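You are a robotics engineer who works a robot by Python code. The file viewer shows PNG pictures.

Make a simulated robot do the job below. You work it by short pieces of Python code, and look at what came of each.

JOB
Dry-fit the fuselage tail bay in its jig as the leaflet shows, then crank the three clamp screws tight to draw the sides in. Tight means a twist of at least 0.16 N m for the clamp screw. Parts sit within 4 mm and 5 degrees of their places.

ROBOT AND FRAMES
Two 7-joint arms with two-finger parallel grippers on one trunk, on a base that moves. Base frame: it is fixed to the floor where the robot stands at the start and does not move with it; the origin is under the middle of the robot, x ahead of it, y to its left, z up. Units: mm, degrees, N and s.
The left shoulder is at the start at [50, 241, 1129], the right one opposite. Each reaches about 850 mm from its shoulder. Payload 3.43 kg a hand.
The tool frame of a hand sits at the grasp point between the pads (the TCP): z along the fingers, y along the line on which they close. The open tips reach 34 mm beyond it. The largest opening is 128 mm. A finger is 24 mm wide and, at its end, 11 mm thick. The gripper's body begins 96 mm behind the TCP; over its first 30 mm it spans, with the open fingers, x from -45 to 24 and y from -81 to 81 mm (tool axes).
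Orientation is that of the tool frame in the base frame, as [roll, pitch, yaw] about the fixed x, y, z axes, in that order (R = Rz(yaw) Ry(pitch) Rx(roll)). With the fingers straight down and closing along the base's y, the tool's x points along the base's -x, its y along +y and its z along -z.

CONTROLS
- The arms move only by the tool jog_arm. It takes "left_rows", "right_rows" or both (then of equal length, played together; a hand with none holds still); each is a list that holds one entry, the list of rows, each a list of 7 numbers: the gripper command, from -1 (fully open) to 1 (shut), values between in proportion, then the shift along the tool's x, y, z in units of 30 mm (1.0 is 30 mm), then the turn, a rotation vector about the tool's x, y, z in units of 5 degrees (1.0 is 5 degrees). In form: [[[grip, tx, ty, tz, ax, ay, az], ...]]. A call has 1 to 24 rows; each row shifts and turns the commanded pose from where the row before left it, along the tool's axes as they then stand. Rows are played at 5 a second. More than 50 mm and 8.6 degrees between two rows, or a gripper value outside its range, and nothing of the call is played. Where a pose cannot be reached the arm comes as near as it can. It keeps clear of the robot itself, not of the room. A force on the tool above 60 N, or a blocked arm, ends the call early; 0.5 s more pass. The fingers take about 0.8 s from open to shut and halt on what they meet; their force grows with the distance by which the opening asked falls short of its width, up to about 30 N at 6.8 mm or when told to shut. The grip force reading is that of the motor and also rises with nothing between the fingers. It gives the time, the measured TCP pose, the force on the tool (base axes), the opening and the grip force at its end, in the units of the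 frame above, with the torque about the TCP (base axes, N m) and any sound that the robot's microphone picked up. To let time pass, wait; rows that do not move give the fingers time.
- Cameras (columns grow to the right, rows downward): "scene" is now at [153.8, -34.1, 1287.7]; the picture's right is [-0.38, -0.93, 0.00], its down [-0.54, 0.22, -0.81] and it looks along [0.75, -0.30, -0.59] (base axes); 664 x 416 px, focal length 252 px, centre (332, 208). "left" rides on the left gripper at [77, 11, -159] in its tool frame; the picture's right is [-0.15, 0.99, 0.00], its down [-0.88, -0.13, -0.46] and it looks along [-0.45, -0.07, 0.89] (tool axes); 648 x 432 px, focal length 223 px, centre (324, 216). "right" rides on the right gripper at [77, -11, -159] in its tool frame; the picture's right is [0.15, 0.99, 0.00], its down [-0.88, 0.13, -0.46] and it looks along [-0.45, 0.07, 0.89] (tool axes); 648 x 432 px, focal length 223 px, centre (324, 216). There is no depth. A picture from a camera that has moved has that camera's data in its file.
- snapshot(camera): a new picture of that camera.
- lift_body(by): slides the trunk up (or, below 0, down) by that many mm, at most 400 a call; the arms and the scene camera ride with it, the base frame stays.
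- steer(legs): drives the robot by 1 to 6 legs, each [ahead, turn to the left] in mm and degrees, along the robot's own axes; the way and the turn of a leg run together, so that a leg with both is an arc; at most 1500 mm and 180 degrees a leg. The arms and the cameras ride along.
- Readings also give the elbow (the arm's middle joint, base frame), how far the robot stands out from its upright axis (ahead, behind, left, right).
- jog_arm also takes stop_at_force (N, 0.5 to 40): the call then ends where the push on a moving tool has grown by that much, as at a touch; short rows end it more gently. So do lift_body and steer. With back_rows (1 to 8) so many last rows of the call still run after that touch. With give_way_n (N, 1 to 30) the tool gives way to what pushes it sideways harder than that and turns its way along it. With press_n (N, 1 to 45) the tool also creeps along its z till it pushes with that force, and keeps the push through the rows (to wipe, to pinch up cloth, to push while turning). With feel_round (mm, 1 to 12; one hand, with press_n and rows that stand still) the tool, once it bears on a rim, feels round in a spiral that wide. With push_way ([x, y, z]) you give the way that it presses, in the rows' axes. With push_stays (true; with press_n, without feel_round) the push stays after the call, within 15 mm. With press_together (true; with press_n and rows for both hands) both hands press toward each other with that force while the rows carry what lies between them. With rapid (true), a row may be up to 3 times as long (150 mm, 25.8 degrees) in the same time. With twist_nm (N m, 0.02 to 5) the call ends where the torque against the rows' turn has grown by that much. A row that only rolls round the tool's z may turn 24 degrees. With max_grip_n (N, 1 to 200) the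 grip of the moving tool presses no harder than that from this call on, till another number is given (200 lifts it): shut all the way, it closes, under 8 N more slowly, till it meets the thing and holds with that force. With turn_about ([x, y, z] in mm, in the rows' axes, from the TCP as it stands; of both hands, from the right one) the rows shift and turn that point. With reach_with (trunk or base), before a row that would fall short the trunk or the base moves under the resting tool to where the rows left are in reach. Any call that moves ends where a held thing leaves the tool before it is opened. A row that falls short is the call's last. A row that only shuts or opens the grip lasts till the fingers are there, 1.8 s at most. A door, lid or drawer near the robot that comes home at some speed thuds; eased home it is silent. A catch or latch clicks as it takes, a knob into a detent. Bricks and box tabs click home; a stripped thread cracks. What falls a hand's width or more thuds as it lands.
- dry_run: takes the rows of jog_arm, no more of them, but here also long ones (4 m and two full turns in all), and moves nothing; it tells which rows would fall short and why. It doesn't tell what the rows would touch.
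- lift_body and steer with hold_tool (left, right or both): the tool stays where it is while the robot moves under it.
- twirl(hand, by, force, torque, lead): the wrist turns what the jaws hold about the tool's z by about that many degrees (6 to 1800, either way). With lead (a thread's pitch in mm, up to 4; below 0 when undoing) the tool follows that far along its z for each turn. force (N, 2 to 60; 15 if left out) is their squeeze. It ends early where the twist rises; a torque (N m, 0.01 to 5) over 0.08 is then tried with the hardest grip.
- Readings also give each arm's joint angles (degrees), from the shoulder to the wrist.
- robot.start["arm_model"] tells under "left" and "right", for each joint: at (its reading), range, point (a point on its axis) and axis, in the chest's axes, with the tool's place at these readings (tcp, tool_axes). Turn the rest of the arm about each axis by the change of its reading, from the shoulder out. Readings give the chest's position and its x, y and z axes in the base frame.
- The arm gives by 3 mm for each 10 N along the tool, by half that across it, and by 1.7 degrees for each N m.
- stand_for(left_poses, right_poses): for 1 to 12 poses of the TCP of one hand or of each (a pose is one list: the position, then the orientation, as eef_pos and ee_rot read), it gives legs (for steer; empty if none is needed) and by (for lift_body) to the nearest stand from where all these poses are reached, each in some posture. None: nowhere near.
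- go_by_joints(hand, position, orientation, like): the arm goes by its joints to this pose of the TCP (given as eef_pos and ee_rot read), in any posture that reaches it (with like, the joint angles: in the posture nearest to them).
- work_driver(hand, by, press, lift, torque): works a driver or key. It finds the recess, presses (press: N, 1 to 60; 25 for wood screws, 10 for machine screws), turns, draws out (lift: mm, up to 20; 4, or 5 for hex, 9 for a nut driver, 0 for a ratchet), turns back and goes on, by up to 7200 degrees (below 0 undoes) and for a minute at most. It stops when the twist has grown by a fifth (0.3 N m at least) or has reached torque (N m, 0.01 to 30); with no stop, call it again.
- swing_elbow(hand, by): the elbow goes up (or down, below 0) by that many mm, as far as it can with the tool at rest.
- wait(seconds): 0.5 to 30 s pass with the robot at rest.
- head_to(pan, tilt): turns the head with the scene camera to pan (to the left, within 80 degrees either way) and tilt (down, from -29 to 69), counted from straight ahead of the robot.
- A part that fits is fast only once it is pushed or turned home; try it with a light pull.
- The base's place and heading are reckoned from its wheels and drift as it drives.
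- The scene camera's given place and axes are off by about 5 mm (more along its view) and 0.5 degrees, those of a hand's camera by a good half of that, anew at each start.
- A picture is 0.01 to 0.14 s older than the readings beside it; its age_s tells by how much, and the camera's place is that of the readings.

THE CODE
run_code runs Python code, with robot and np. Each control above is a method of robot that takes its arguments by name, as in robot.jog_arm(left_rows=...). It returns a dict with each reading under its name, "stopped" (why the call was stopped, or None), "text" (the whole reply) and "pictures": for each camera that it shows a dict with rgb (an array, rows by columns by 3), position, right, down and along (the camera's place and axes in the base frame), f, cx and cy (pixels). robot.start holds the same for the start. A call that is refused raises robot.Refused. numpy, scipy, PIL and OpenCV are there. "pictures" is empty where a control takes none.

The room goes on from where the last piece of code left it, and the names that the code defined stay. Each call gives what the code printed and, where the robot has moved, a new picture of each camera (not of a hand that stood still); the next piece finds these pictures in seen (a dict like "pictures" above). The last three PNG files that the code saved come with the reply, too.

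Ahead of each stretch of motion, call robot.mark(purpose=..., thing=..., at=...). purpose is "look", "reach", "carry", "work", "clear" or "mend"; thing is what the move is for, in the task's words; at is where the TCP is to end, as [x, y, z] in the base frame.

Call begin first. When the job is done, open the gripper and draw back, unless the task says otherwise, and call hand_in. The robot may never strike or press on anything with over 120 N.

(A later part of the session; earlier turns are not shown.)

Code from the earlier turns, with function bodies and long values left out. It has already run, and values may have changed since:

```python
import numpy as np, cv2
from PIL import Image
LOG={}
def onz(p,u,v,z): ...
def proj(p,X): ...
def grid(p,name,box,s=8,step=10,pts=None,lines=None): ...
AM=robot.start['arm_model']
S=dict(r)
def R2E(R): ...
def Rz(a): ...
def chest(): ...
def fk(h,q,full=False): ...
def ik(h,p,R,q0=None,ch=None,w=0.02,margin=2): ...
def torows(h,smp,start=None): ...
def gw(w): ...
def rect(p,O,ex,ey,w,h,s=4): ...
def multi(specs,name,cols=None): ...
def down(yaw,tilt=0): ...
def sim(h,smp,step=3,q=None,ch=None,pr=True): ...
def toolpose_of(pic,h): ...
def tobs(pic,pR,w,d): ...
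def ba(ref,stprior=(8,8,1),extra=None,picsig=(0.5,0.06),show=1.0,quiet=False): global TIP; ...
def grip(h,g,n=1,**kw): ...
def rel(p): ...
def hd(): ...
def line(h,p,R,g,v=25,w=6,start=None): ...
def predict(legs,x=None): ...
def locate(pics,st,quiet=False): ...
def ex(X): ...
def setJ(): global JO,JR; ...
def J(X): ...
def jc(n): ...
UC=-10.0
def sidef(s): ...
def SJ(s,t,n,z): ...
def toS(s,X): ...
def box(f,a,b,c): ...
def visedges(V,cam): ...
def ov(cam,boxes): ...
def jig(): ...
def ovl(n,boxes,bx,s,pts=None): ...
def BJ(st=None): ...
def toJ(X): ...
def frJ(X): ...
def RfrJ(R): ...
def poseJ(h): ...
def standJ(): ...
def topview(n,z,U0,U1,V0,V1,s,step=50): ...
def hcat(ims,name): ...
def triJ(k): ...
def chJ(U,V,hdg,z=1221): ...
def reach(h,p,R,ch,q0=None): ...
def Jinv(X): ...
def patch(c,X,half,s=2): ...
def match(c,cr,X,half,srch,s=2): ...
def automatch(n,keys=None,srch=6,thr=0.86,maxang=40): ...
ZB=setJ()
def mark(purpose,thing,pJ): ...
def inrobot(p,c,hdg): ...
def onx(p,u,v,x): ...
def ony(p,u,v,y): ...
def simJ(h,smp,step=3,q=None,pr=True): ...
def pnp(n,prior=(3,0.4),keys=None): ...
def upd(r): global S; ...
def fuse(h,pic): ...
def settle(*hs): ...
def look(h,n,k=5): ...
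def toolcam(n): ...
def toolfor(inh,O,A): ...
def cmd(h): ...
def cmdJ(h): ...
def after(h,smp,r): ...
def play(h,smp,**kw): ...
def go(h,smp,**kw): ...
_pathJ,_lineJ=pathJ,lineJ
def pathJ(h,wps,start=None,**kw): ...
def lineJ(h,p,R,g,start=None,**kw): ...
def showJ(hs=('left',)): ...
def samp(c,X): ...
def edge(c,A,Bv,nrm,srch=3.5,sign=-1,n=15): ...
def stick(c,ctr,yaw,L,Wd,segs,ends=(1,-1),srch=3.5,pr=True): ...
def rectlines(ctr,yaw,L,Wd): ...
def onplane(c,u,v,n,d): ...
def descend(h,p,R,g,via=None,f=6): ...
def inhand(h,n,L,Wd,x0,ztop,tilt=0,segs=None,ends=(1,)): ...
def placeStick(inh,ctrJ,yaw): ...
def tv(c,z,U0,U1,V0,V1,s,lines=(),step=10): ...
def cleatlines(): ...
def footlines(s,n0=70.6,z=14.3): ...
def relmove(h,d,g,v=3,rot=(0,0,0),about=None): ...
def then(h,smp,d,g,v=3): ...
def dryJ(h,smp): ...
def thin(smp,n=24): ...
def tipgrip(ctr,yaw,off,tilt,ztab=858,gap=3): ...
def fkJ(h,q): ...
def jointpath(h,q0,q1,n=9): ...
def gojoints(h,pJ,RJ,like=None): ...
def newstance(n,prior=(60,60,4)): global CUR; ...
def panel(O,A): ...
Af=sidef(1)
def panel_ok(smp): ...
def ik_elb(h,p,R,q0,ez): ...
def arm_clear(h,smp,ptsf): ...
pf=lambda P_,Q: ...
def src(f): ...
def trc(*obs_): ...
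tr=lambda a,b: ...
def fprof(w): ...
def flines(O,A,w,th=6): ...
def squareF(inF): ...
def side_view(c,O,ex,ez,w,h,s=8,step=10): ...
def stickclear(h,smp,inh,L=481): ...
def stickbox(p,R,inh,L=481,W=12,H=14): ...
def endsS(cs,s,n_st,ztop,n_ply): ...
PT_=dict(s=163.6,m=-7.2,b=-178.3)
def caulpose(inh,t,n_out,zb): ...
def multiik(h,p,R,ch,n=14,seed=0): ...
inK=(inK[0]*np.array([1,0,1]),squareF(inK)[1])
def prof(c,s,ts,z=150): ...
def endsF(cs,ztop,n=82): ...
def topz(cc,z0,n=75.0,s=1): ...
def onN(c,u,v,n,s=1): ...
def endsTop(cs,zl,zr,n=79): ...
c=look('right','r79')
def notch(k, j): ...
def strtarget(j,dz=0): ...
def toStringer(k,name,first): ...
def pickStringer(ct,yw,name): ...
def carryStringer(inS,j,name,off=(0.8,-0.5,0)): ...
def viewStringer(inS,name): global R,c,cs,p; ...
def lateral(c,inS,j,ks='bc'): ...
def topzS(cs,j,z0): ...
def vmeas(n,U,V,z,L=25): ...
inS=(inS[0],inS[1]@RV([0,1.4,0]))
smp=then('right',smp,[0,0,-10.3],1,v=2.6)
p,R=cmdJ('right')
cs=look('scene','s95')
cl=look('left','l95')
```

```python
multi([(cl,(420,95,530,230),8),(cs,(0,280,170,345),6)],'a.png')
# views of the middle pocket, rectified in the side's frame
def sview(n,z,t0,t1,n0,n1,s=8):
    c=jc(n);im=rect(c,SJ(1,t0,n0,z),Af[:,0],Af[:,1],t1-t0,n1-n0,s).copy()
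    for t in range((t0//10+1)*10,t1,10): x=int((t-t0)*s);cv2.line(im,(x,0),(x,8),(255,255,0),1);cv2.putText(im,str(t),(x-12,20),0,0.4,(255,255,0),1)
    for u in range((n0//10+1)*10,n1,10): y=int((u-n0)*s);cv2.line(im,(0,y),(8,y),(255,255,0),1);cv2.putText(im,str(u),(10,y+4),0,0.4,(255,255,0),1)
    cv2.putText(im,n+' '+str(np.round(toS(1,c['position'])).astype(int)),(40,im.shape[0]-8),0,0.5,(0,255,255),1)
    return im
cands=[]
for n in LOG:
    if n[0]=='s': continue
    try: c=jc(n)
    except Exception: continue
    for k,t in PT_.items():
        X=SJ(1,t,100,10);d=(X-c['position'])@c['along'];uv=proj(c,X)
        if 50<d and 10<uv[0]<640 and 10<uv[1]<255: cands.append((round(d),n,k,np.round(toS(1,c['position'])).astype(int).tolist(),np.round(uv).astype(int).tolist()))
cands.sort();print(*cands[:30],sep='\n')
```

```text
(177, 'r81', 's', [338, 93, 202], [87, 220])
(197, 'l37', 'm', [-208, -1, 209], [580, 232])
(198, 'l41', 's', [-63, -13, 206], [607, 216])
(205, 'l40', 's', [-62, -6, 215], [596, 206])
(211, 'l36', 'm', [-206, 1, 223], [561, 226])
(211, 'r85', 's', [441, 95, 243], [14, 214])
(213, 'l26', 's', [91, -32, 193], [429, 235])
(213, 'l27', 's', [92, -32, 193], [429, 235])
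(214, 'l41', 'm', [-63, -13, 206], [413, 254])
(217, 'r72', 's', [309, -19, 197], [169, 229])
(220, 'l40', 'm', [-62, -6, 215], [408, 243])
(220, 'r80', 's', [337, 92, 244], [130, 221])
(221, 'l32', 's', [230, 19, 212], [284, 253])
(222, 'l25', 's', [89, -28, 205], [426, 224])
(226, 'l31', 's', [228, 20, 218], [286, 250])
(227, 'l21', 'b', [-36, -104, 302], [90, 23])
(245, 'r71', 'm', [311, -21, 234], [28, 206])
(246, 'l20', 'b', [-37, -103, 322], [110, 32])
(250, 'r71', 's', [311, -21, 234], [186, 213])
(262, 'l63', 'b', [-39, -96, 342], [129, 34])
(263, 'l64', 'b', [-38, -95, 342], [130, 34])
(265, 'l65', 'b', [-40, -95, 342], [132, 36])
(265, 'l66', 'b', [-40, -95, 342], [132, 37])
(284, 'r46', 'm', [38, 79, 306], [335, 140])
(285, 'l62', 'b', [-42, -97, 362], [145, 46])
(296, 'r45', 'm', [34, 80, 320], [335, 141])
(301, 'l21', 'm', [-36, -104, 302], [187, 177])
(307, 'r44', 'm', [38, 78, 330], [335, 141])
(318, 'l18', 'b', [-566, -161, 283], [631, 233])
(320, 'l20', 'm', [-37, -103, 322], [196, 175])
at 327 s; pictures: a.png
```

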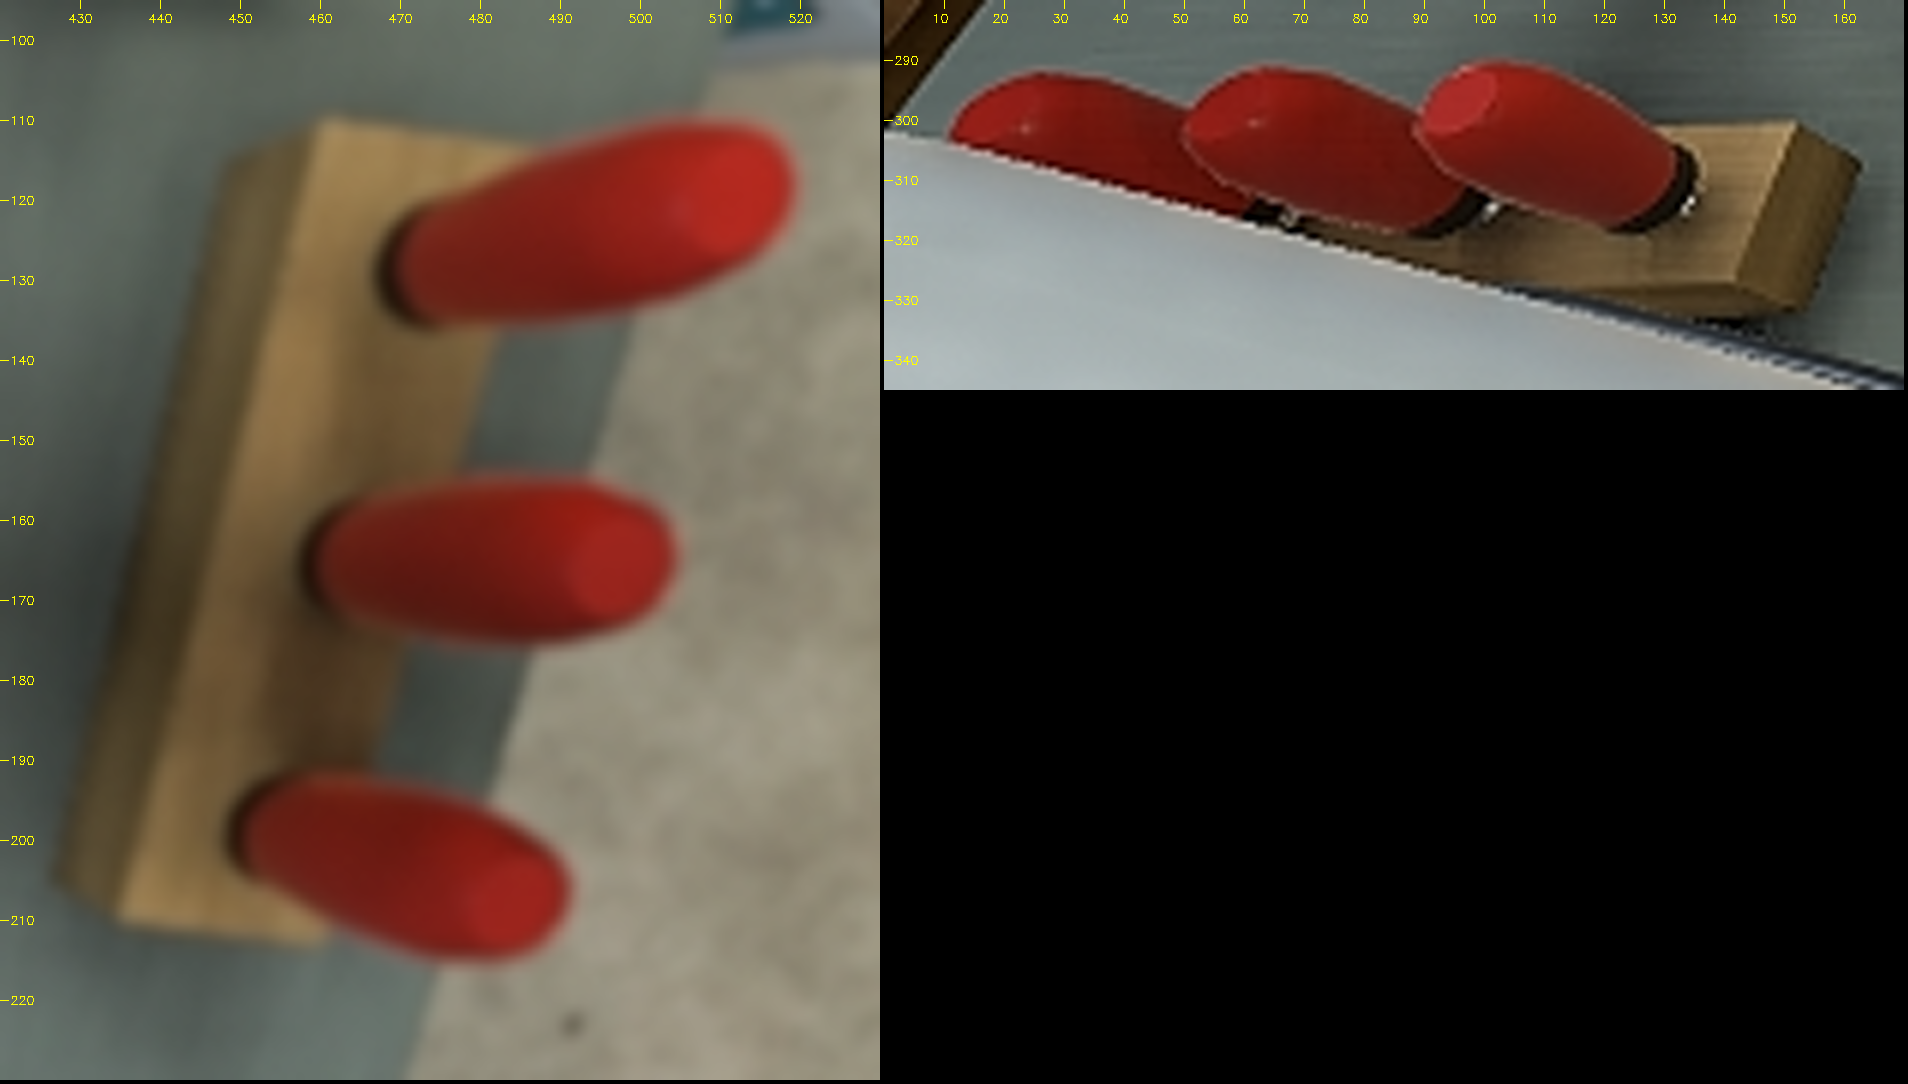

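```python
multi([(jc('l41'),(370,215,480,275),8),(jc('l25'),(380,190,490,265),8),(jc('r80'),(60,195,190,250),7),(jc('r73'),(275,105,335,175),9)],'a.png',cols=2)
ims=[sview('l41',10,-50,35,75,135),sview('r73',10,-50,35,75,135),sview('l25',10,120,205,75,135),sview('r80',10,120,205,75,135)]
Image.fromarray(np.vstack([np.hstack(ims[:2]),np.hstack(ims[2:])])).save('b.png')
for a,b in(((513,119.5),(95.8,296.5)),((497.8,165.5),(56,298.5)),((485,207.7),(16.5,300))): print(trc((cl,a),(cs,b)))
for a,b in(((473.7,128.3),(127.5,311)),((464.3,165.5),(93,312))): print('collar',trc((cl,a),(cs,b)))
print('block',trc((cl,(460,109.8)),(cs,(152,300.3))),trc((cl,(449,114.5)),(cs,(163,307))))
```

```text
(array([ 179.3, -336. ,  983.3]), [[0.7, 0.7], [1.0, -0.5]])
(array([ 179.9, -391.1,  982.5]), [[1.4, 1.3], [2.3, -0.9]])
(array([ 180.5, -446.3,  982.2]), [[1.4, 1.4], [2.6, -0.8]])
collar (array([ 178.3, -337. ,  909.5]), [[0.7, 0.7], [1.0, -0.6]])
collar (array([ 178.7, -392.6,  910.7]), [[0.7, 0.7], [1.2, -0.6]])
block (array([ 157.1, -311.2,  897.6]), [[0.8, 0.9], [1.1, -0.7]]) (array([ 158.2, -310.8,  861.4]), [[0.5, 0.5], [0.7, -0.5]])
at 327 s; pictures: a.png, b.png
```

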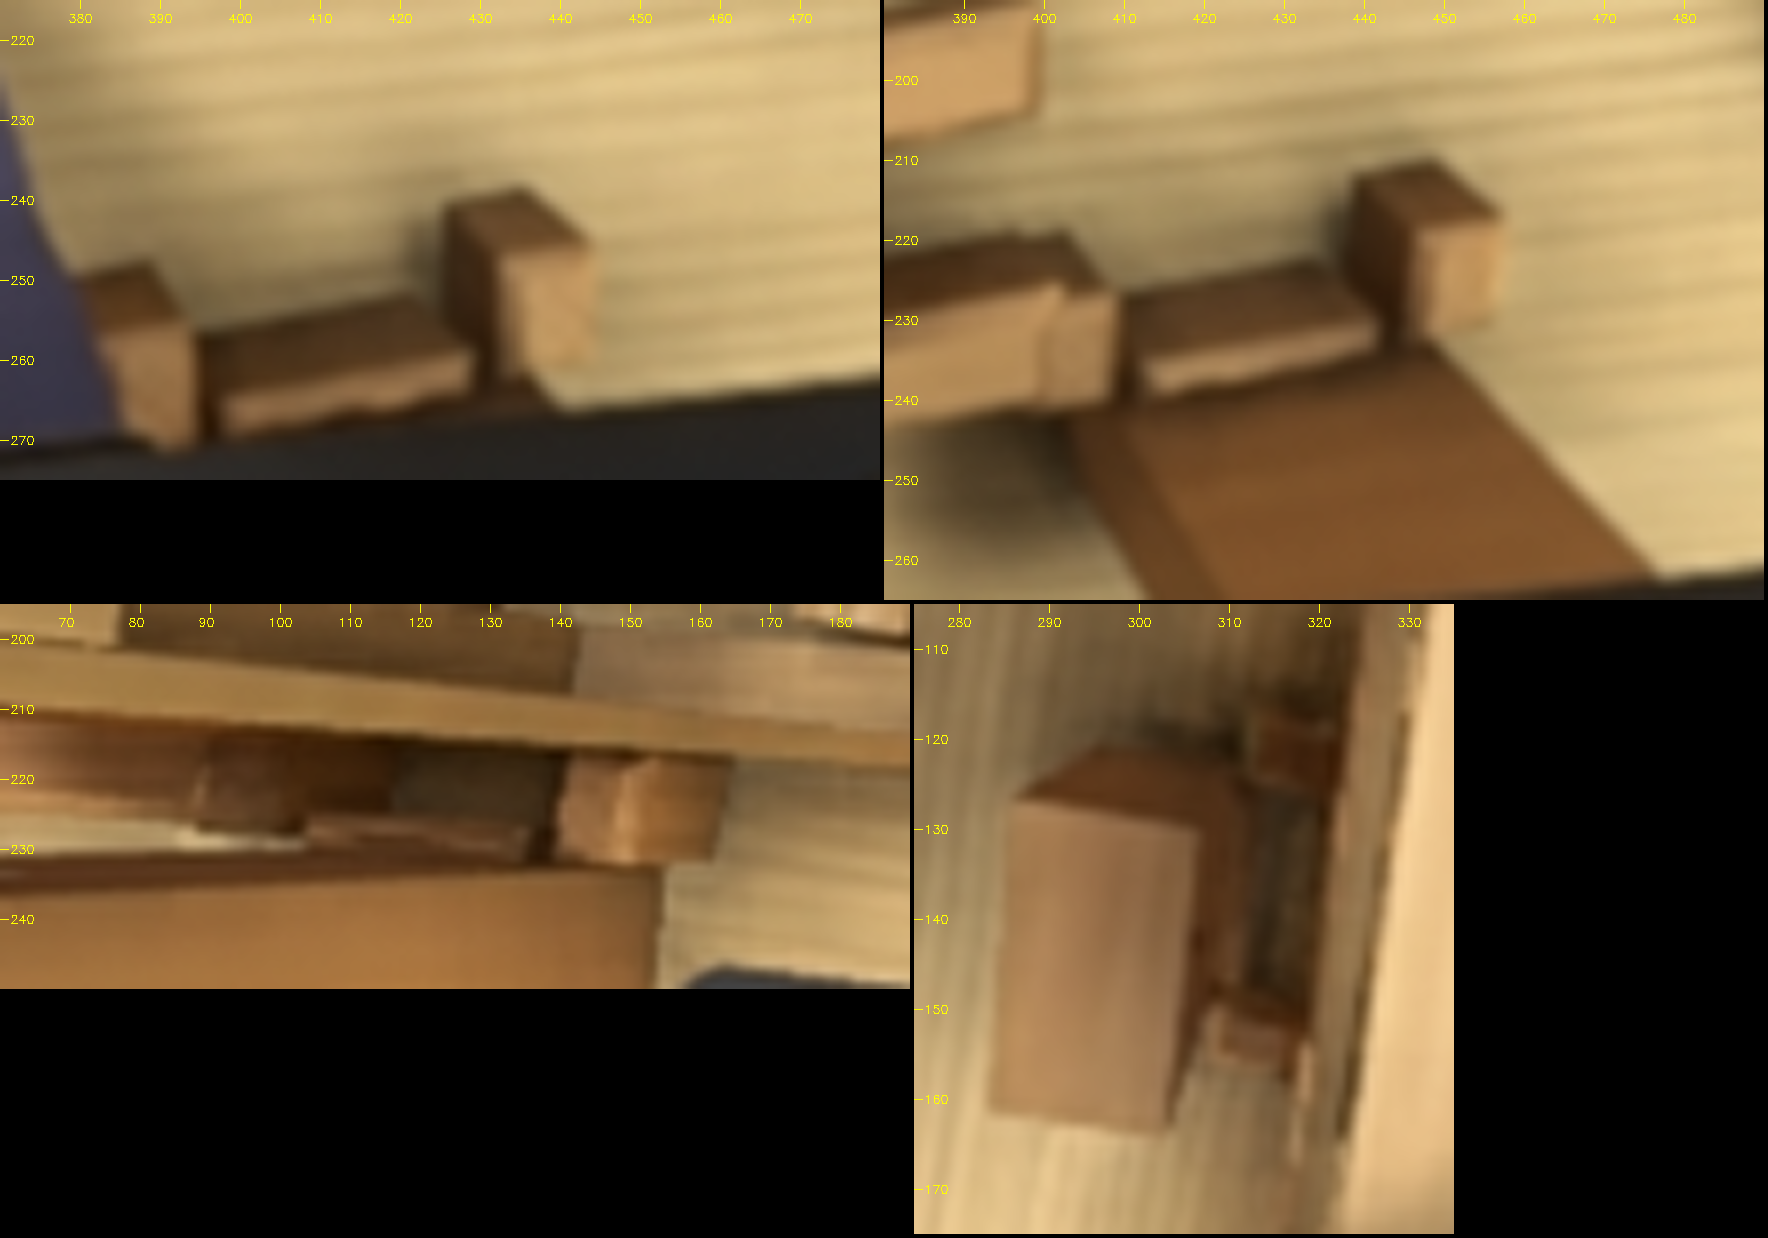

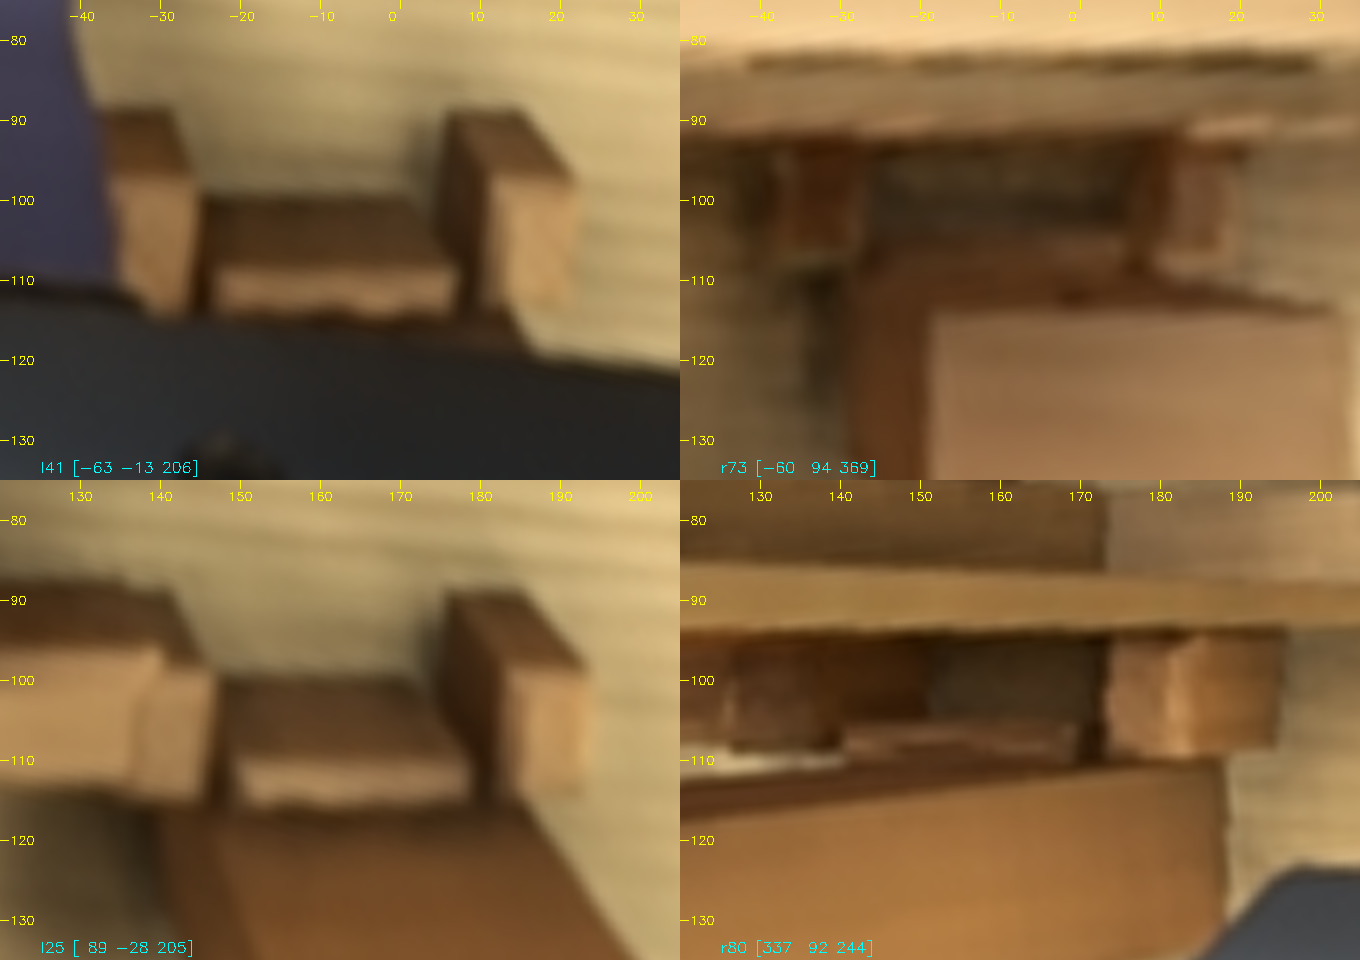

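```python
for n in('l58','l59','l54'):
    stick(jc(n),[11.5,-389.7,870],8.3,135,30,[(-55,-10),(10,55)],srch=5)
    stick(jc(n),[5,-527,870],-5,135,30,[(-55,-10),(10,55)],srch=8)
hcat([tv(jc('l58'),870,-90,260,-580,-300,3,step=50),tv(jc('l59'),870,-90,260,-580,-300,3,step=50)],'a.png')
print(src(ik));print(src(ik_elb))
print('bench edge',[np.round(onz(jc('s95'),*q,858)) for q in((250,362),(450,358),(640,353.5))])
```

```text
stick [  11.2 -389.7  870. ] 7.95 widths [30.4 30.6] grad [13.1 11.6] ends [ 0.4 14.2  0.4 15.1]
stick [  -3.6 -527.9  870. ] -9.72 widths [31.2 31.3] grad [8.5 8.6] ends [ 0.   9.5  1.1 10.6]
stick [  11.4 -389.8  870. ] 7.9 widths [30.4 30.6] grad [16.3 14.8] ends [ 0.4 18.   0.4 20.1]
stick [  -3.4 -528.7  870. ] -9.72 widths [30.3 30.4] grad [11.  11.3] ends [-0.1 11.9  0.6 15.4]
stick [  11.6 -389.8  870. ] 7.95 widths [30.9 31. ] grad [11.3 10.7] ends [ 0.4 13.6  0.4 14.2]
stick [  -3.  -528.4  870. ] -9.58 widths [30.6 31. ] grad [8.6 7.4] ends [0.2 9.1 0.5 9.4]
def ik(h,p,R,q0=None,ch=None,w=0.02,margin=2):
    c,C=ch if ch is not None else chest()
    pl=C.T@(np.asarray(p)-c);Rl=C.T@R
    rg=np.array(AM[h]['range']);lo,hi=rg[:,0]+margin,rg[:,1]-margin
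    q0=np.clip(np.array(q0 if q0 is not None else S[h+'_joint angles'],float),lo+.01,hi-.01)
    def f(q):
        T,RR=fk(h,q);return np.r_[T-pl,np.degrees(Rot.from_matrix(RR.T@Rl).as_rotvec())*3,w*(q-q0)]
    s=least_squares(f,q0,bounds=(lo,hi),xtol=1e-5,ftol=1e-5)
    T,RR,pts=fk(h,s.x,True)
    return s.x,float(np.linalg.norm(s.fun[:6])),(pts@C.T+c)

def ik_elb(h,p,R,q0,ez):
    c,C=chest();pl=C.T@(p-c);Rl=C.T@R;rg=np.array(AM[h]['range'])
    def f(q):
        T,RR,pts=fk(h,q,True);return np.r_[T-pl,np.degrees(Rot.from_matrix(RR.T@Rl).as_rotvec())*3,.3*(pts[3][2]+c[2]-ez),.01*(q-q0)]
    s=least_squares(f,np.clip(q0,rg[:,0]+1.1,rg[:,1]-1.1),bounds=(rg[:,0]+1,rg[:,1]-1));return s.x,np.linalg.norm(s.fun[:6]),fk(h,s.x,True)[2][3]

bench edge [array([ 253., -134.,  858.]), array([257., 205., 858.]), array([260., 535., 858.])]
at 327 s; pictures: a.png
```

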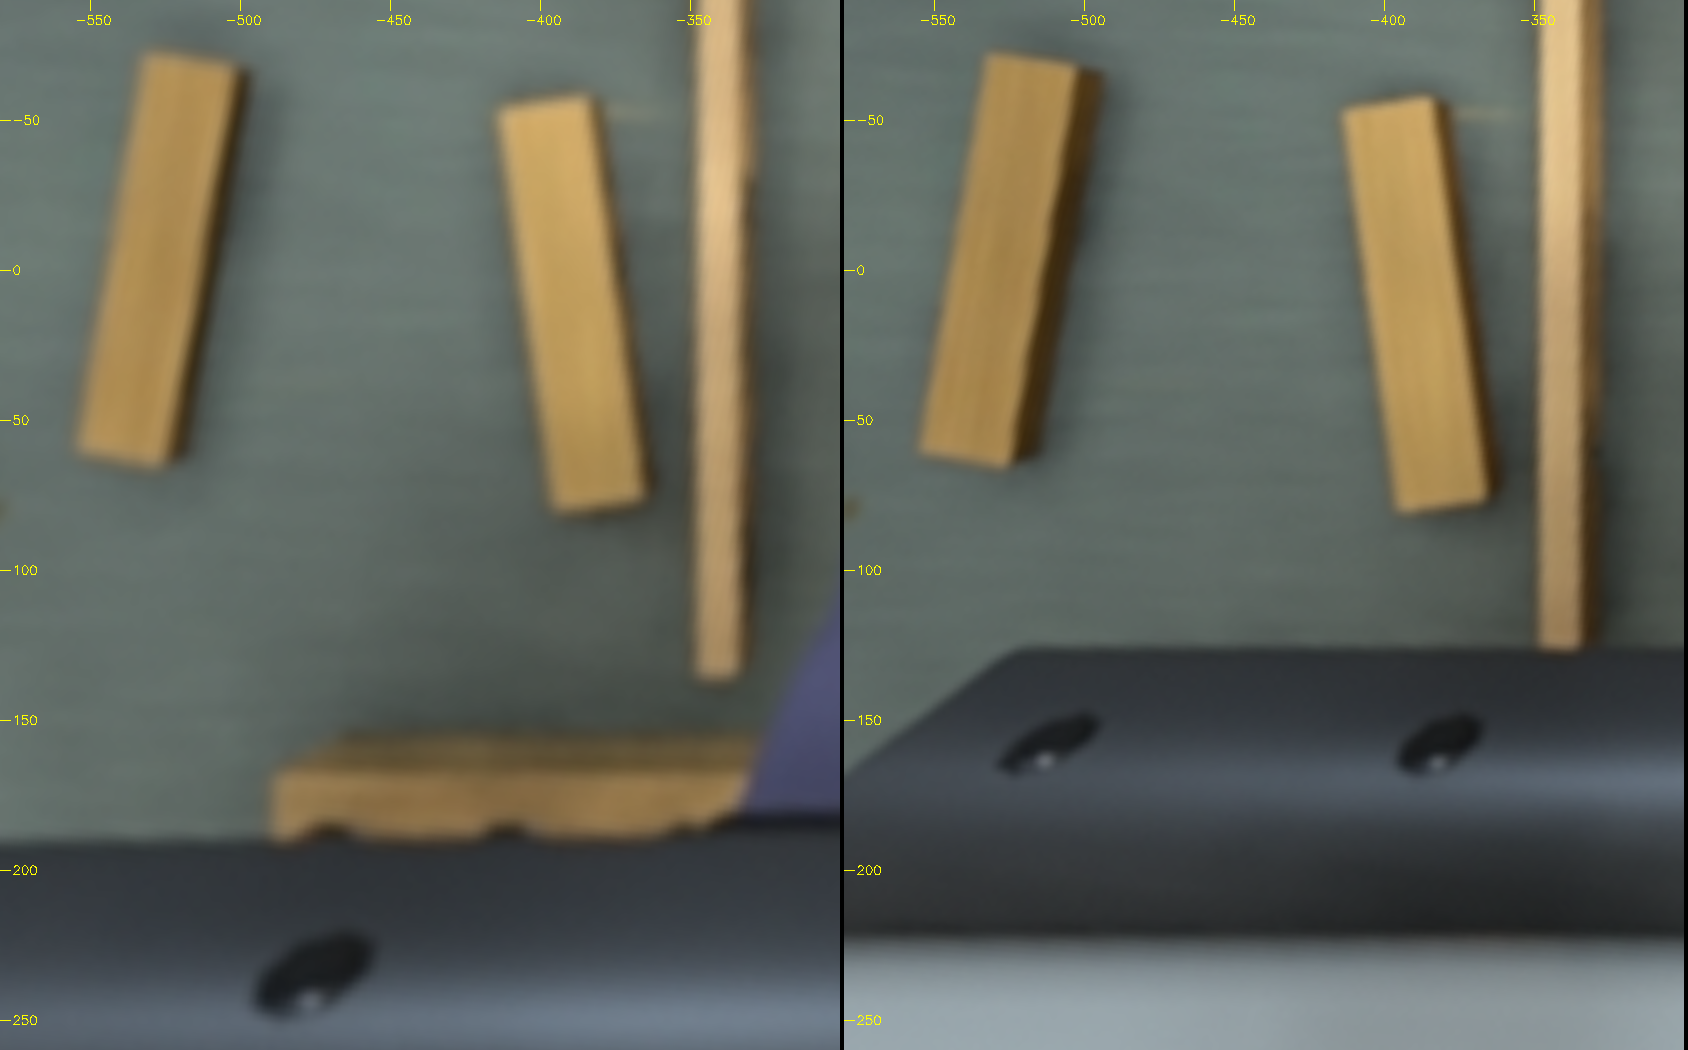

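```python
showJ(('left','right'))
print(standJ())
cs=look('scene','s96');cl=look('left','l96');cr=look('right','r96')
multi([(cs,(0,0,664,416),2.5,{})],'a.png')
multi([(cl,(0,0,648,432),1.5,{}),(cr,(0,0,648,432),1.5,{})],'b.png')
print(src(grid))
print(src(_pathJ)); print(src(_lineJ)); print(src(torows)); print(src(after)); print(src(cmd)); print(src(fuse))
```

```text
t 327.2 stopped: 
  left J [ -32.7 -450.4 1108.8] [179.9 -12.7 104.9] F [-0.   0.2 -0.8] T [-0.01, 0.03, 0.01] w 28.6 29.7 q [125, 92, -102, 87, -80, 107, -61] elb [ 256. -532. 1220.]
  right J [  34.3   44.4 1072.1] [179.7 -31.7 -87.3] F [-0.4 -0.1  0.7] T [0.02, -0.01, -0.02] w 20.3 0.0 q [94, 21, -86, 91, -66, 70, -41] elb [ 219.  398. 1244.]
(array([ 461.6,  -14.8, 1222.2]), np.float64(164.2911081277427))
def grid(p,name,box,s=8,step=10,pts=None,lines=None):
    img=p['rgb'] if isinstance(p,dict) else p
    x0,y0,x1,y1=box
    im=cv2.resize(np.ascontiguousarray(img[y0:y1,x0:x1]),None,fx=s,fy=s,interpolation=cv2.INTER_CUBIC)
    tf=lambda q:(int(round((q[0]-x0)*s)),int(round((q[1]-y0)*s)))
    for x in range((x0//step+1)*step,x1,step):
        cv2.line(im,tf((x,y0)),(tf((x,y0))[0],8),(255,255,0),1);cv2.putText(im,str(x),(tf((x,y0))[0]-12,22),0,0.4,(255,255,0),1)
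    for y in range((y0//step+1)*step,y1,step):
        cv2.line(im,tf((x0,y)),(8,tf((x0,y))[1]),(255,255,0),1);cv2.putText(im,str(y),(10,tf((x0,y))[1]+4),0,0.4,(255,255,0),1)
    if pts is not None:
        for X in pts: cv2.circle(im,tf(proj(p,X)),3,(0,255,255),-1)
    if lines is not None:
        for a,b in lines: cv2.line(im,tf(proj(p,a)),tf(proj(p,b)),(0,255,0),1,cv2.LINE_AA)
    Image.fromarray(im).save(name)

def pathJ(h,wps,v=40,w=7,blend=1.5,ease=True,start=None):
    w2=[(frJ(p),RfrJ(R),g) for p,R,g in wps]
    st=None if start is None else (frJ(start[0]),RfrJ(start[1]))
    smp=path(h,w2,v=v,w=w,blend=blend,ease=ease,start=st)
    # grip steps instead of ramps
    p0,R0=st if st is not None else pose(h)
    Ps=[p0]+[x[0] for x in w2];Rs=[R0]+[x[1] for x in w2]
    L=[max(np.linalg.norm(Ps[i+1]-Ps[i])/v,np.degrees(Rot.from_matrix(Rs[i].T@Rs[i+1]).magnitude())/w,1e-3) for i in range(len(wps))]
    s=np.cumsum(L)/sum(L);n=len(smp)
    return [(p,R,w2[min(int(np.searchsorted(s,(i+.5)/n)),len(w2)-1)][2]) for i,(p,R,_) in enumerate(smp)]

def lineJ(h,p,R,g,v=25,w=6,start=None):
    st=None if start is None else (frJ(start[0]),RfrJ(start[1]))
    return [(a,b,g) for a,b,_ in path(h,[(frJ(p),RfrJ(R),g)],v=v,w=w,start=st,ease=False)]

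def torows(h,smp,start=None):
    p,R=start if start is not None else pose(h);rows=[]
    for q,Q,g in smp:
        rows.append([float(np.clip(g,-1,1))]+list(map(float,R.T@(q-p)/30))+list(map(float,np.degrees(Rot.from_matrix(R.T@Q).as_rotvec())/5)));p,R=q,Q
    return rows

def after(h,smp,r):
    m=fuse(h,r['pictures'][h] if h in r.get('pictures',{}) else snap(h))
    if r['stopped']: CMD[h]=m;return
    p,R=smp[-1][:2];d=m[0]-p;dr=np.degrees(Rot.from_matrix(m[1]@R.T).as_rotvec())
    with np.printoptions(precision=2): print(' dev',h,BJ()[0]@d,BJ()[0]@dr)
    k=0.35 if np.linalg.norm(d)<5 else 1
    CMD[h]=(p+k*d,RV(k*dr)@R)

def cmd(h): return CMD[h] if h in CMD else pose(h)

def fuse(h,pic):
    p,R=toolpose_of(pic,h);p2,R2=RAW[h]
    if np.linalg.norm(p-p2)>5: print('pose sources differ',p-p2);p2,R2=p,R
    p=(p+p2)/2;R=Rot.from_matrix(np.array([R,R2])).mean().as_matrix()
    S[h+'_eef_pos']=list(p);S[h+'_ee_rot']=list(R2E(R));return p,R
at 327 s; pictures: a.png, b.png
```

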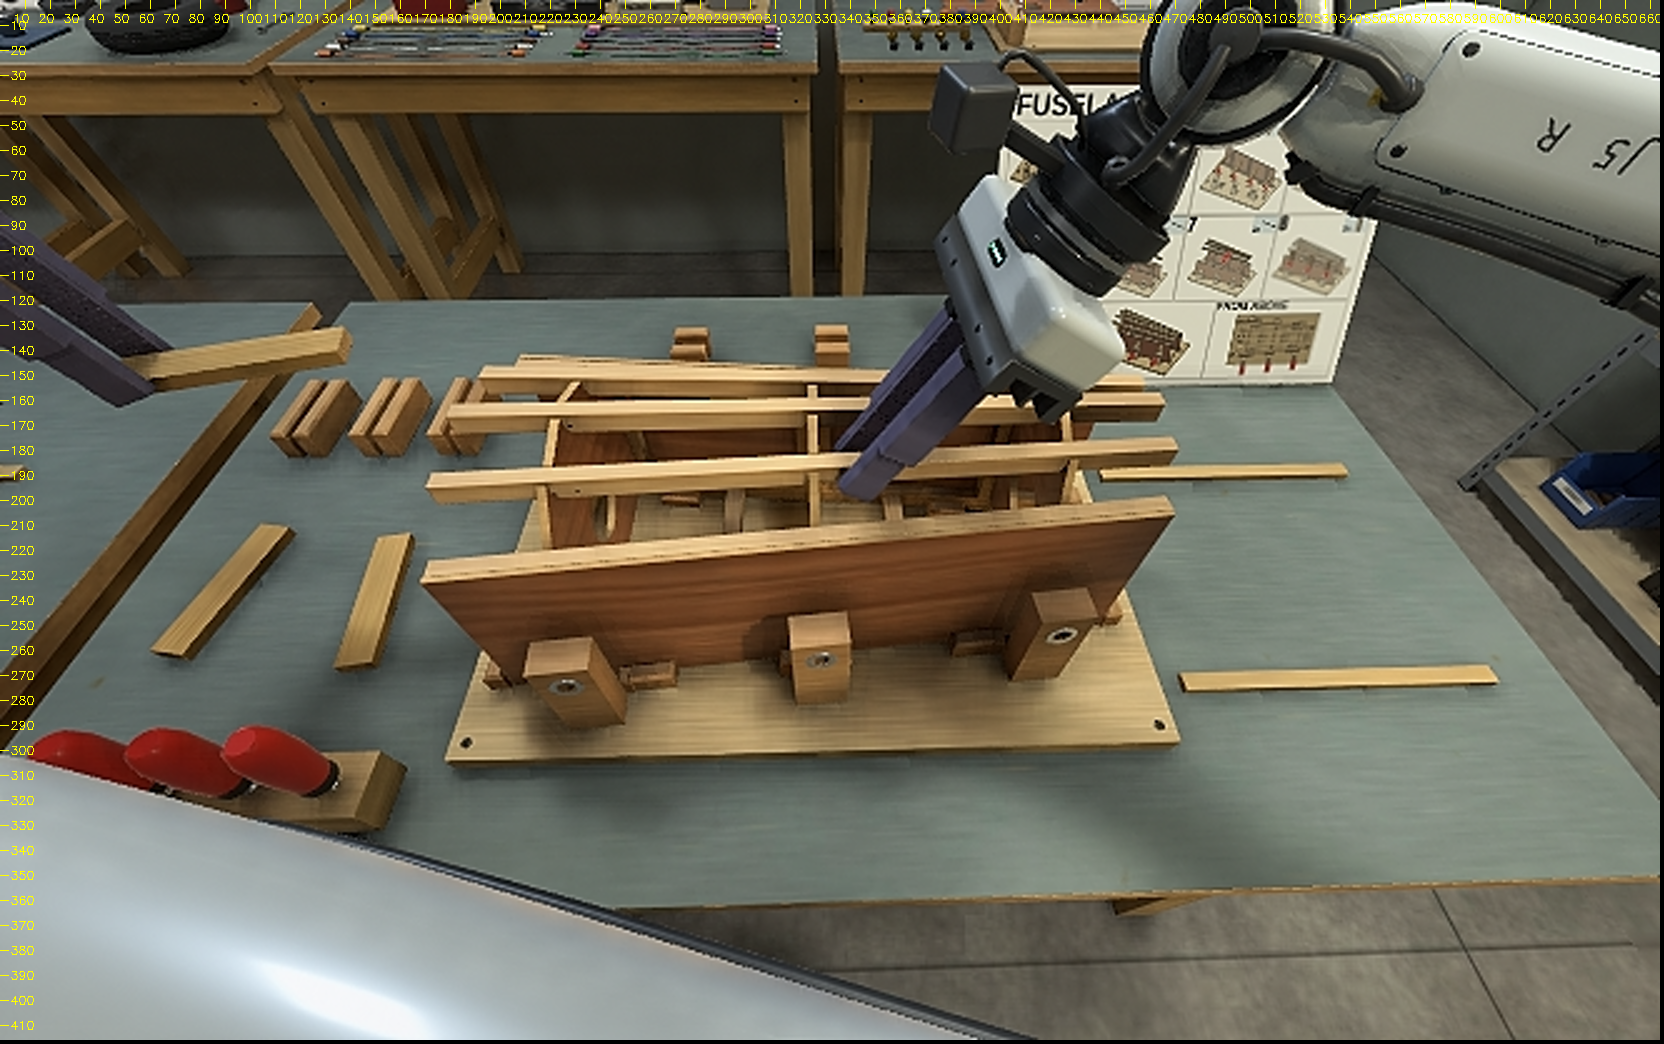

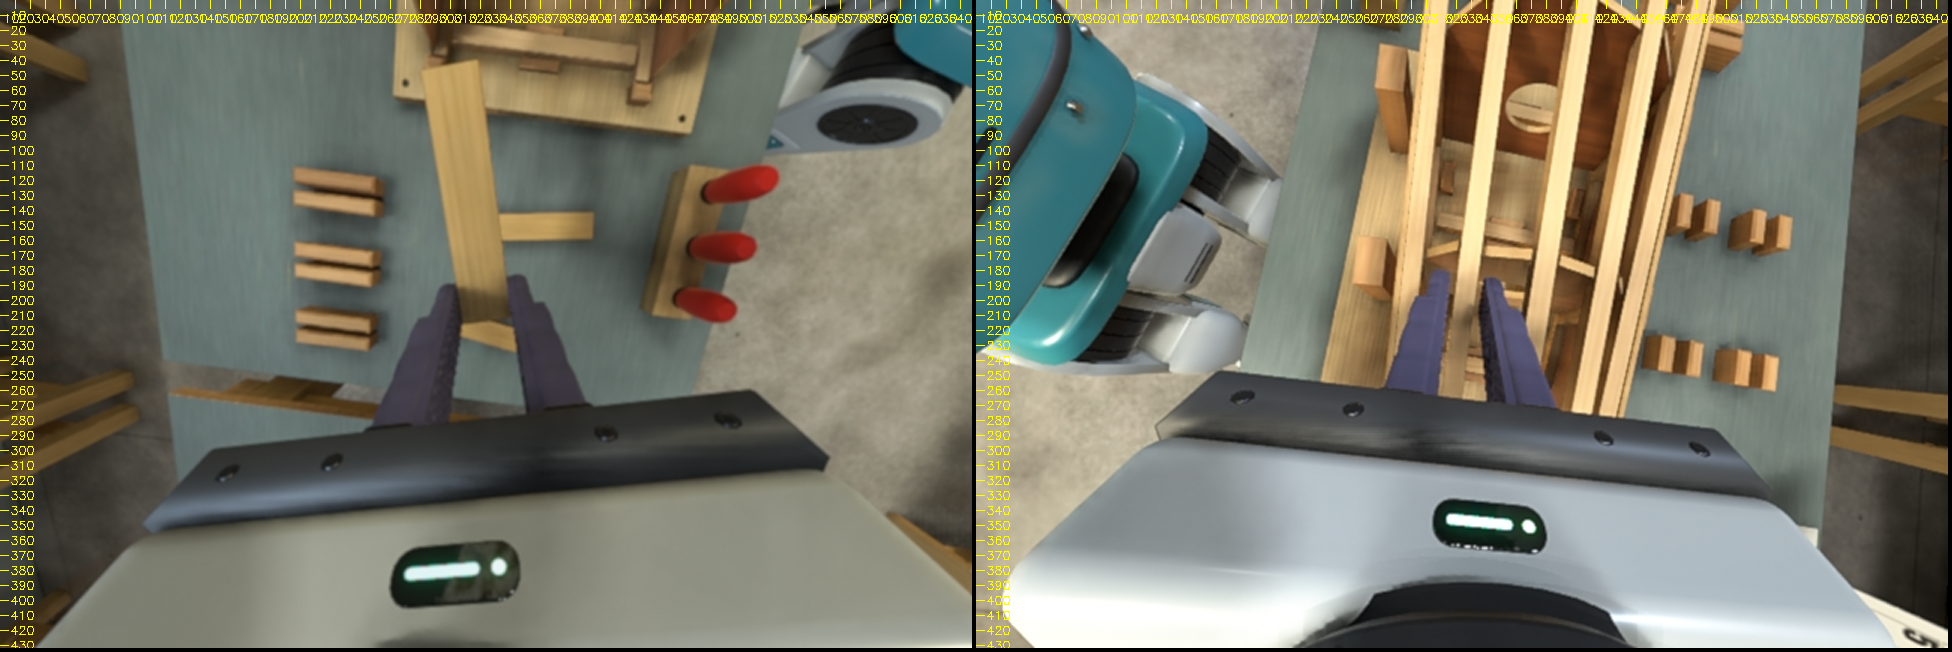

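```python
print(UC,ZB,Af,sep='\n')
print(PT_,inK)
def screwR(roll=0):
    # tool z along -n, tool x down (camera underneath) at roll 0
    z=-Af[:,1];x=np.array([0,0,-1.]);y=np.cross(z,x);return np.array([x,y,z]).T@Rz(roll)
POS={}
for k in 'smb':
    POS['c'+k]=caulpose(inK,PT_[k],103.5,0);POS['ch'+k]=caulpose(inK,PT_[k],104,105)
    POS['s0'+k]=(SJ(1,PT_[k],132.5+114+15,76),screwR());POS['s1'+k]=(SJ(1,PT_[k],99+114,76),screwR())
POS['k2']=tipgrip((11.4,-389.8,870),187.9,54,15,gap=2);POS['k3']=tipgrip((-3.4,-528.4,870),170.3,54,22,gap=2)
for i,v in enumerate((-336,-391,-446)): POS['p%d'%i]=(np.array([179.7,v,974.]),down(170,0))
for k,(p,R) in POS.items(): print(k,np.round(p),np.round(R2E(R)),'wrist',np.round(p-236*R[:,2]))
c,C=chest();print(toJ(c));q=S['left_joint angles'];T,RR,pts=fk('left',q,True);print(np.round(pts))
print(AM['left']['range'])
```

```text
-10.0
875.9595458500874
[[-0.1  1.   0. ]
 [ 1.   0.1  0. ]
 [ 0.   0.   1. ]]
{'s': 163.6, 'm': -7.2, 'b': -178.3} (array([54.8, -0. , 39.3]), array([[ 1. ,  0. ,  0.2],
       [ 0. , -1. ,  0. ],
       [ 0.2,  0. , -1. ]]))
cs [ 105.  174. 1006.] [180.  77.   5.] wrist [ 333.  194. 1060.]
chs [ 105.  174. 1111.] [180.  77.   5.] wrist [ 334.  194. 1165.]
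solution.py:74: UserWarning: Gimbal lock detected. Setting third angle to zero since it is not possible to uniquely determine all angles.
s0s [236. 186. 952.] [175.  90.   0.] wrist [471. 206. 952.]
s1s [188. 182. 952.] [175.  90.   0.] wrist [423. 202. 952.]
cm [ 119.    4. 1006.] [180.  77.   5.] wrist [ 348.   24. 1060.]
chm [ 120.    4. 1111.] [180.  77.   5.] wrist [ 349.   24. 1165.]
s0m [251.  16. 952.] [175.  90.   0.] wrist [486.  36. 952.]
s1m [203.  11. 952.] [175.  90.   0.] wrist [438.  32. 952.]
cb [ 134. -166. 1006.] [180.  77.   5.] wrist [ 363. -146. 1060.]
chb [ 135. -166. 1111.] [180.  77.   5.] wrist [ 364. -146. 1165.]
s0b [ 266. -155.  952.] [175.  90.   0.] wrist [ 501. -134.  952.]
s1b [ 218. -159.  952.] [175.  90.   0.] wrist [ 453. -138.  952.]
k2 [  74. -381.  896.] [ 180.  -15. -172.] wrist [ 134. -373. 1124.]
k3 [  62. -540.  896.] [180. -22. 170.] wrist [ 150. -555. 1115.]
p0 [ 180. -336.  974.] [180.   0. 170.] wrist [ 180. -336. 1210.]
p1 [ 180. -391.  974.] [180.   0. 170.] wrist [ 180. -391. 1210.]
p2 [ 180. -446.  974.] [180.   0. 170.] wrist [ 180. -446. 1210.]
[ 461.6  -14.8 1222.2]
[[ 50. 177.   0.]
 [ 50. 241.   0.]
 [ 47. 334.  -2.]
 [ 58. 552.   1.]
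 [145. 580.  37.]
 [332. 599. 116.]
 [338. 588.  62.]]
[[-66.0, 170.0], [-23.0, 147.0], [-147.0, 147.0], [2.0, 144.0], [-164.0, 164.0], [-115.0, 115.0], [-172.0, 172.0]]
at 327 s; pictures: none, as the robot has not moved
```

```python
W={k:p-236*R[:,2] for k,(p,R) in POS.items()}
def shoulder(U,V,hdg,z): return np.array([U,V,z])+Rz(hdg)@np.array([50,241,0])
# shoulder positions with all wrists within reach
for z in (1222,1170,1120):
    print('z',z)
    for su in (520,560,600,640,680):
        row=[]
        for sv in (-360,-320,-280,-240,-200,-160):
            d=np.array([np.linalg.norm(w-[su,sv,z]) for w in W.values()]);row.append('%3d-%3d'%(d.min(),d.max()))
        print(su,row)
for q4 in (2,20,30,40,60,90,120,130,144):
    q=np.array(S['left_joint angles'],float);q[3]=q4;T,RR,pts=fk('left',q,True);print(q4,round(np.linalg.norm(T-236*RR[:,2]-np.array([50,241,0]))),end='; ')
print();print([l for l in S['text'].split('\n') if 'stands out' in l])
```

```text
z 1222
520 ['270-631', '240-595', '213-561', '191-527', '174-523', '167-551']
560 ['295-638', '268-603', '244-569', '224-535', '211-552', '204-579']
600 ['323-648', '298-613', '277-580', '260-559', '248-583', '243-608']
640 ['353-660', '331-626', '312-593', '297-592', '287-614', '282-638']
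680 ['385-674', '365-641', '348-609', '334-625', '325-647', '321-669']
z 1170
520 ['264-610', '233-574', '205-537', '182-502', '165-515', '156-544']
560 ['290-618', '262-582', '237-546', '217-520', '203-545', '196-572']
600 ['318-628', '293-592', '271-557', '254-552', '242-575', '236-601']
640 ['343-642', '318-608', '296-575', '279-585', '266-607', '259-631']
680 ['361-662', '337-629', '317-599', '301-619', '289-640', '283-663']
z 1120
520 ['268-594', '237-556', '210-519', '187-486', '171-512', '163-541']
560 ['287-602', '257-565', '230-529', '207-517', '189-542', '179-569']
600 ['298-617', '269-582', '243-547', '221-549', '205-573', '196-598']
640 ['313-636', '286-601', '262-567', '242-582', '227-605', '219-629']
680 ['333-656', '307-623', '285-597', '267-616', '254-638', '246-661']
2 611; 20 608; 30 600; 40 587; 60 549; 90 460; 120 340; 130 294; 144 227; 
['stands out: [519.0, 280.0, 640.0, 391.0]']
at 327 s; pictures: none, as the robot has not moved
```

```python
import warnings;warnings.filterwarnings('ignore')
def baseFor(su,sv,hdg): return np.array([su,sv])-(Rz(hdg)@np.array([50,241,0]))[:2]
qc=[109,-16,-133,68,-136,70,-59]
def evalst(U,V,hdg,z,pr=True):
    ch=chJ(U,V,hdg,z);out={}
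    for k,(p,R) in POS.items():
        if k[0] in 'kp': q0=[125,60,-102,87,-80,90,-20]
        else: q0=qc
        q,e,pts=ik('left',p,R,q0,ch=ch);out[k]=(q,e,pts)
        if pr: 
            Q=Rz(hdg).T;print('%4s'%k,np.round(q).astype(int),round(e,1),'elb',np.round(pts[3]),'wr(body)',np.round(Q@(W[k]-ch[0])))
    return out
for su,sv,hdg,z in [(620,-250,150,1150),(630,-260,150,1200)]:
    b=baseFor(su,sv,hdg);print('base',b,hdg,z);evalst(*b,hdg,z)
```

```text
base [783.8 -66.3] 150 1150
  cs [ 105   -7 -138   65 -130   80  -57] 0.0 elb [ 385.  -58. 1215.] wr(body) [520.  -0. -90.]
 chs [ 117   -4 -133   68 -124   81  -67] 0.0 elb [ 393.  -79. 1276.] wr(body) [520.  -1.  15.]
 s0s [  96  -21 -142   71 -133  103  -41] 0.0 elb [ 434.   -2. 1165.] wr(body) [ 407.  -80. -198.]
 s1s [  95  -17 -144   67 -136   97  -43] 0.0 elb [ 418.  -14. 1161.] wr(body) [ 447.  -52. -198.]
  cm [ 118   17 -145  107 -141   87  -41] 0.0 elb [ 345. -182. 1278.] wr(body) [422. 139. -90.]
 chm [ 135   17 -145  109 -130   81  -50] 0.0 elb [ 386. -210. 1350.] wr(body) [422. 139.  15.]
 s0m [ 107   -3 -145  113 -133  113  -19] 12.1 elb [ 373.  -76. 1223.] wr(body) [ 309.   60. -198.]
 s1m [ 102    6 -145  109 -147  113  -27] 2.3 elb [ 345. -115. 1200.] wr(body) [ 349.   88. -198.]
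  cb [ 122   56 -145  129 -162   93  -56] 13.8 elb [ 353. -384. 1234.] wr(body) [324. 280. -90.]
 chb [ 142   63 -145  134 -155   89  -71] 0.0 elb [ 392. -430. 1259.] wr(body) [324. 279.  15.]
 s0b [ 109   43 -145  142 -162  113  -37] 59.3 elb [ 321. -311. 1210.] wr(body) [ 211.  200. -198.]
 s1b [ 107   41 -145  134 -162  113  -37] 44.7 elb [ 319. -303. 1206.] wr(body) [ 251.  228. -198.]
  k2 [ 108   81 -116   77  -94   70   35] 0.0 elb [ 412. -481. 1162.] wr(body) [409. 590. -26.]
  k3 [ 109   89 -117   54  -78   62  -17] 0.0 elb [ 444. -507. 1148.] wr(body) [305. 740. -35.]
  p0 [ 119   85 -110   92  -87   99   26] 0.0 elb [ 430. -496. 1165.] wr(body) [388. 536.  60.]
  p1 [ 119   90 -108   88  -91  101   18] 0.0 elb [ 450. -510. 1153.] wr(body) [361. 583.  60.]
  p2 [ 119   94 -106   82  -94  103    8] 0.0 elb [ 464. -519. 1144.] wr(body) [333. 631.  60.]
base [793.8 -76.3] 150 1200
  cs [  96   -9 -139   55 -133   77  -57] 0.0 elb [ 399.  -53. 1218.] wr(body) [ 534.   -4. -140.]
 chs [ 109   -6 -135   62 -127   79  -65] 0.0 elb [ 400.  -72. 1289.] wr(body) [534.  -4. -35.]
 s0s [  84  -21 -142   59 -142  101  -44] 0.0 elb [ 447.  -13. 1156.] wr(body) [ 421.  -84. -248.]
 s1s [  84  -19 -145   53 -142   94  -46] 0.0 elb [ 437.  -21. 1153.] wr(body) [ 460.  -56. -248.]
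  cm [ 110   15 -145  100 -145   87  -39] 0.0 elb [ 344. -174. 1286.] wr(body) [ 436.  136. -140.]
 chm [ 126   16 -145  105 -135   83  -46] 0.0 elb [ 375. -198. 1366.] wr(body) [436. 136. -35.]
 s0m [  96   -1 -145  104 -141  113  -23] 14.3 elb [ 371.  -89. 1218.] wr(body) [ 323.   56. -248.]
 s1m [  93    5 -145   99 -152  112  -28] 0.0 elb [ 353. -119. 1198.] wr(body) [ 362.   84. -248.]
  cb [ 113   48 -145  122 -162   93  -48] 19.1 elb [ 341. -352. 1269.] wr(body) [ 338.  276. -140.]
 chb [ 131   59 -145  131 -162   89  -63] 0.0 elb [ 379. -415. 1298.] wr(body) [337. 276. -35.]
 s0b [  99   36 -145  133 -162  113  -31] 58.4 elb [ 321. -284. 1226.] wr(body) [ 224.  197. -248.]
 s1b [  98   35 -145  124 -162  113  -31] 43.9 elb [ 320. -275. 1218.] wr(body) [ 264.  224. -248.]
  k2 [ 101   77 -119   73  -91   61   36] 0.0 elb [ 405. -474. 1207.] wr(body) [423. 587. -76.]
  k3 [  97   84 -119   50  -67   52  -20] 0.0 elb [ 434. -501. 1196.] wr(body) [319. 736. -85.]
  p0 [ 114   84 -114   91  -87   89   27] 0.0 elb [ 432. -499. 1214.] wr(body) [402. 532.  10.]
  p1 [ 114   89 -113   87  -90   91   18] 0.0 elb [ 453. -516. 1203.] wr(body) [374. 580.  10.]
  p2 [ 115   93 -111   82  -92   93    9] 0.0 elb [ 469. -526. 1195.] wr(body) [347. 627.  10.]
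at 327 s; pictures: none, as the robot has not moved
```

```python
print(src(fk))
for k,v in AM['left'].items(): print(k,np.round(np.array(v,float),3).tolist())
print(S.keys())
```

```text
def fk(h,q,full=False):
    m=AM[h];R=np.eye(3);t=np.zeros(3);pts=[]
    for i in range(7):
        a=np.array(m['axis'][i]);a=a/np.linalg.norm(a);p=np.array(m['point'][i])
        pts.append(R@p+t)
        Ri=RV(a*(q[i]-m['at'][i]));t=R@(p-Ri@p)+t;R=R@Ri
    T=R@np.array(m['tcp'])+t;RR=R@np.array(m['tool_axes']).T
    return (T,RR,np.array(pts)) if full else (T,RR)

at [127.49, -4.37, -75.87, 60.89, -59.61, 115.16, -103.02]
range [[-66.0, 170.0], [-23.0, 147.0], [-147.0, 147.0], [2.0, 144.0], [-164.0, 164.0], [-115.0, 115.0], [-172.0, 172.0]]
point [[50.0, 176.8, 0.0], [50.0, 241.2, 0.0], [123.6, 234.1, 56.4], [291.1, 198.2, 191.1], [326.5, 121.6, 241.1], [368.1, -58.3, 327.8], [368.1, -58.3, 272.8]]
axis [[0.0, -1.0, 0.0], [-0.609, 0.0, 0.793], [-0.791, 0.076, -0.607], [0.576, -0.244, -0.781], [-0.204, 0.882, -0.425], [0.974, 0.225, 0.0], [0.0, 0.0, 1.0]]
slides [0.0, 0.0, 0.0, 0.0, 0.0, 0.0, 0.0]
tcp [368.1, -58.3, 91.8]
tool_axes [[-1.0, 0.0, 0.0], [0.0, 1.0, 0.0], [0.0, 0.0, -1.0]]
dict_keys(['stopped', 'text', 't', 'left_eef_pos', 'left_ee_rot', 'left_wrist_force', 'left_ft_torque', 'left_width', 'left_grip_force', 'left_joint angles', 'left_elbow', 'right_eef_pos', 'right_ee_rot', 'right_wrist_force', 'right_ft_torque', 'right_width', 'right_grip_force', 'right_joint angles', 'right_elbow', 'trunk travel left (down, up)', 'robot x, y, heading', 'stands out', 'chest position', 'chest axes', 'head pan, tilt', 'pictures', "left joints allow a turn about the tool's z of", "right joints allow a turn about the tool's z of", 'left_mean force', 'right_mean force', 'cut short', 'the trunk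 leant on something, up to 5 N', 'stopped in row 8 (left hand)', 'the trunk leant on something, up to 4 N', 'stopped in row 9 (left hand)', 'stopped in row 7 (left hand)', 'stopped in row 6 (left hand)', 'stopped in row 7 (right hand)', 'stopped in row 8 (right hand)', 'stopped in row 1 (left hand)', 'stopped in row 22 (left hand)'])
at 327 s; pictures: none, as the robot has not moved
```

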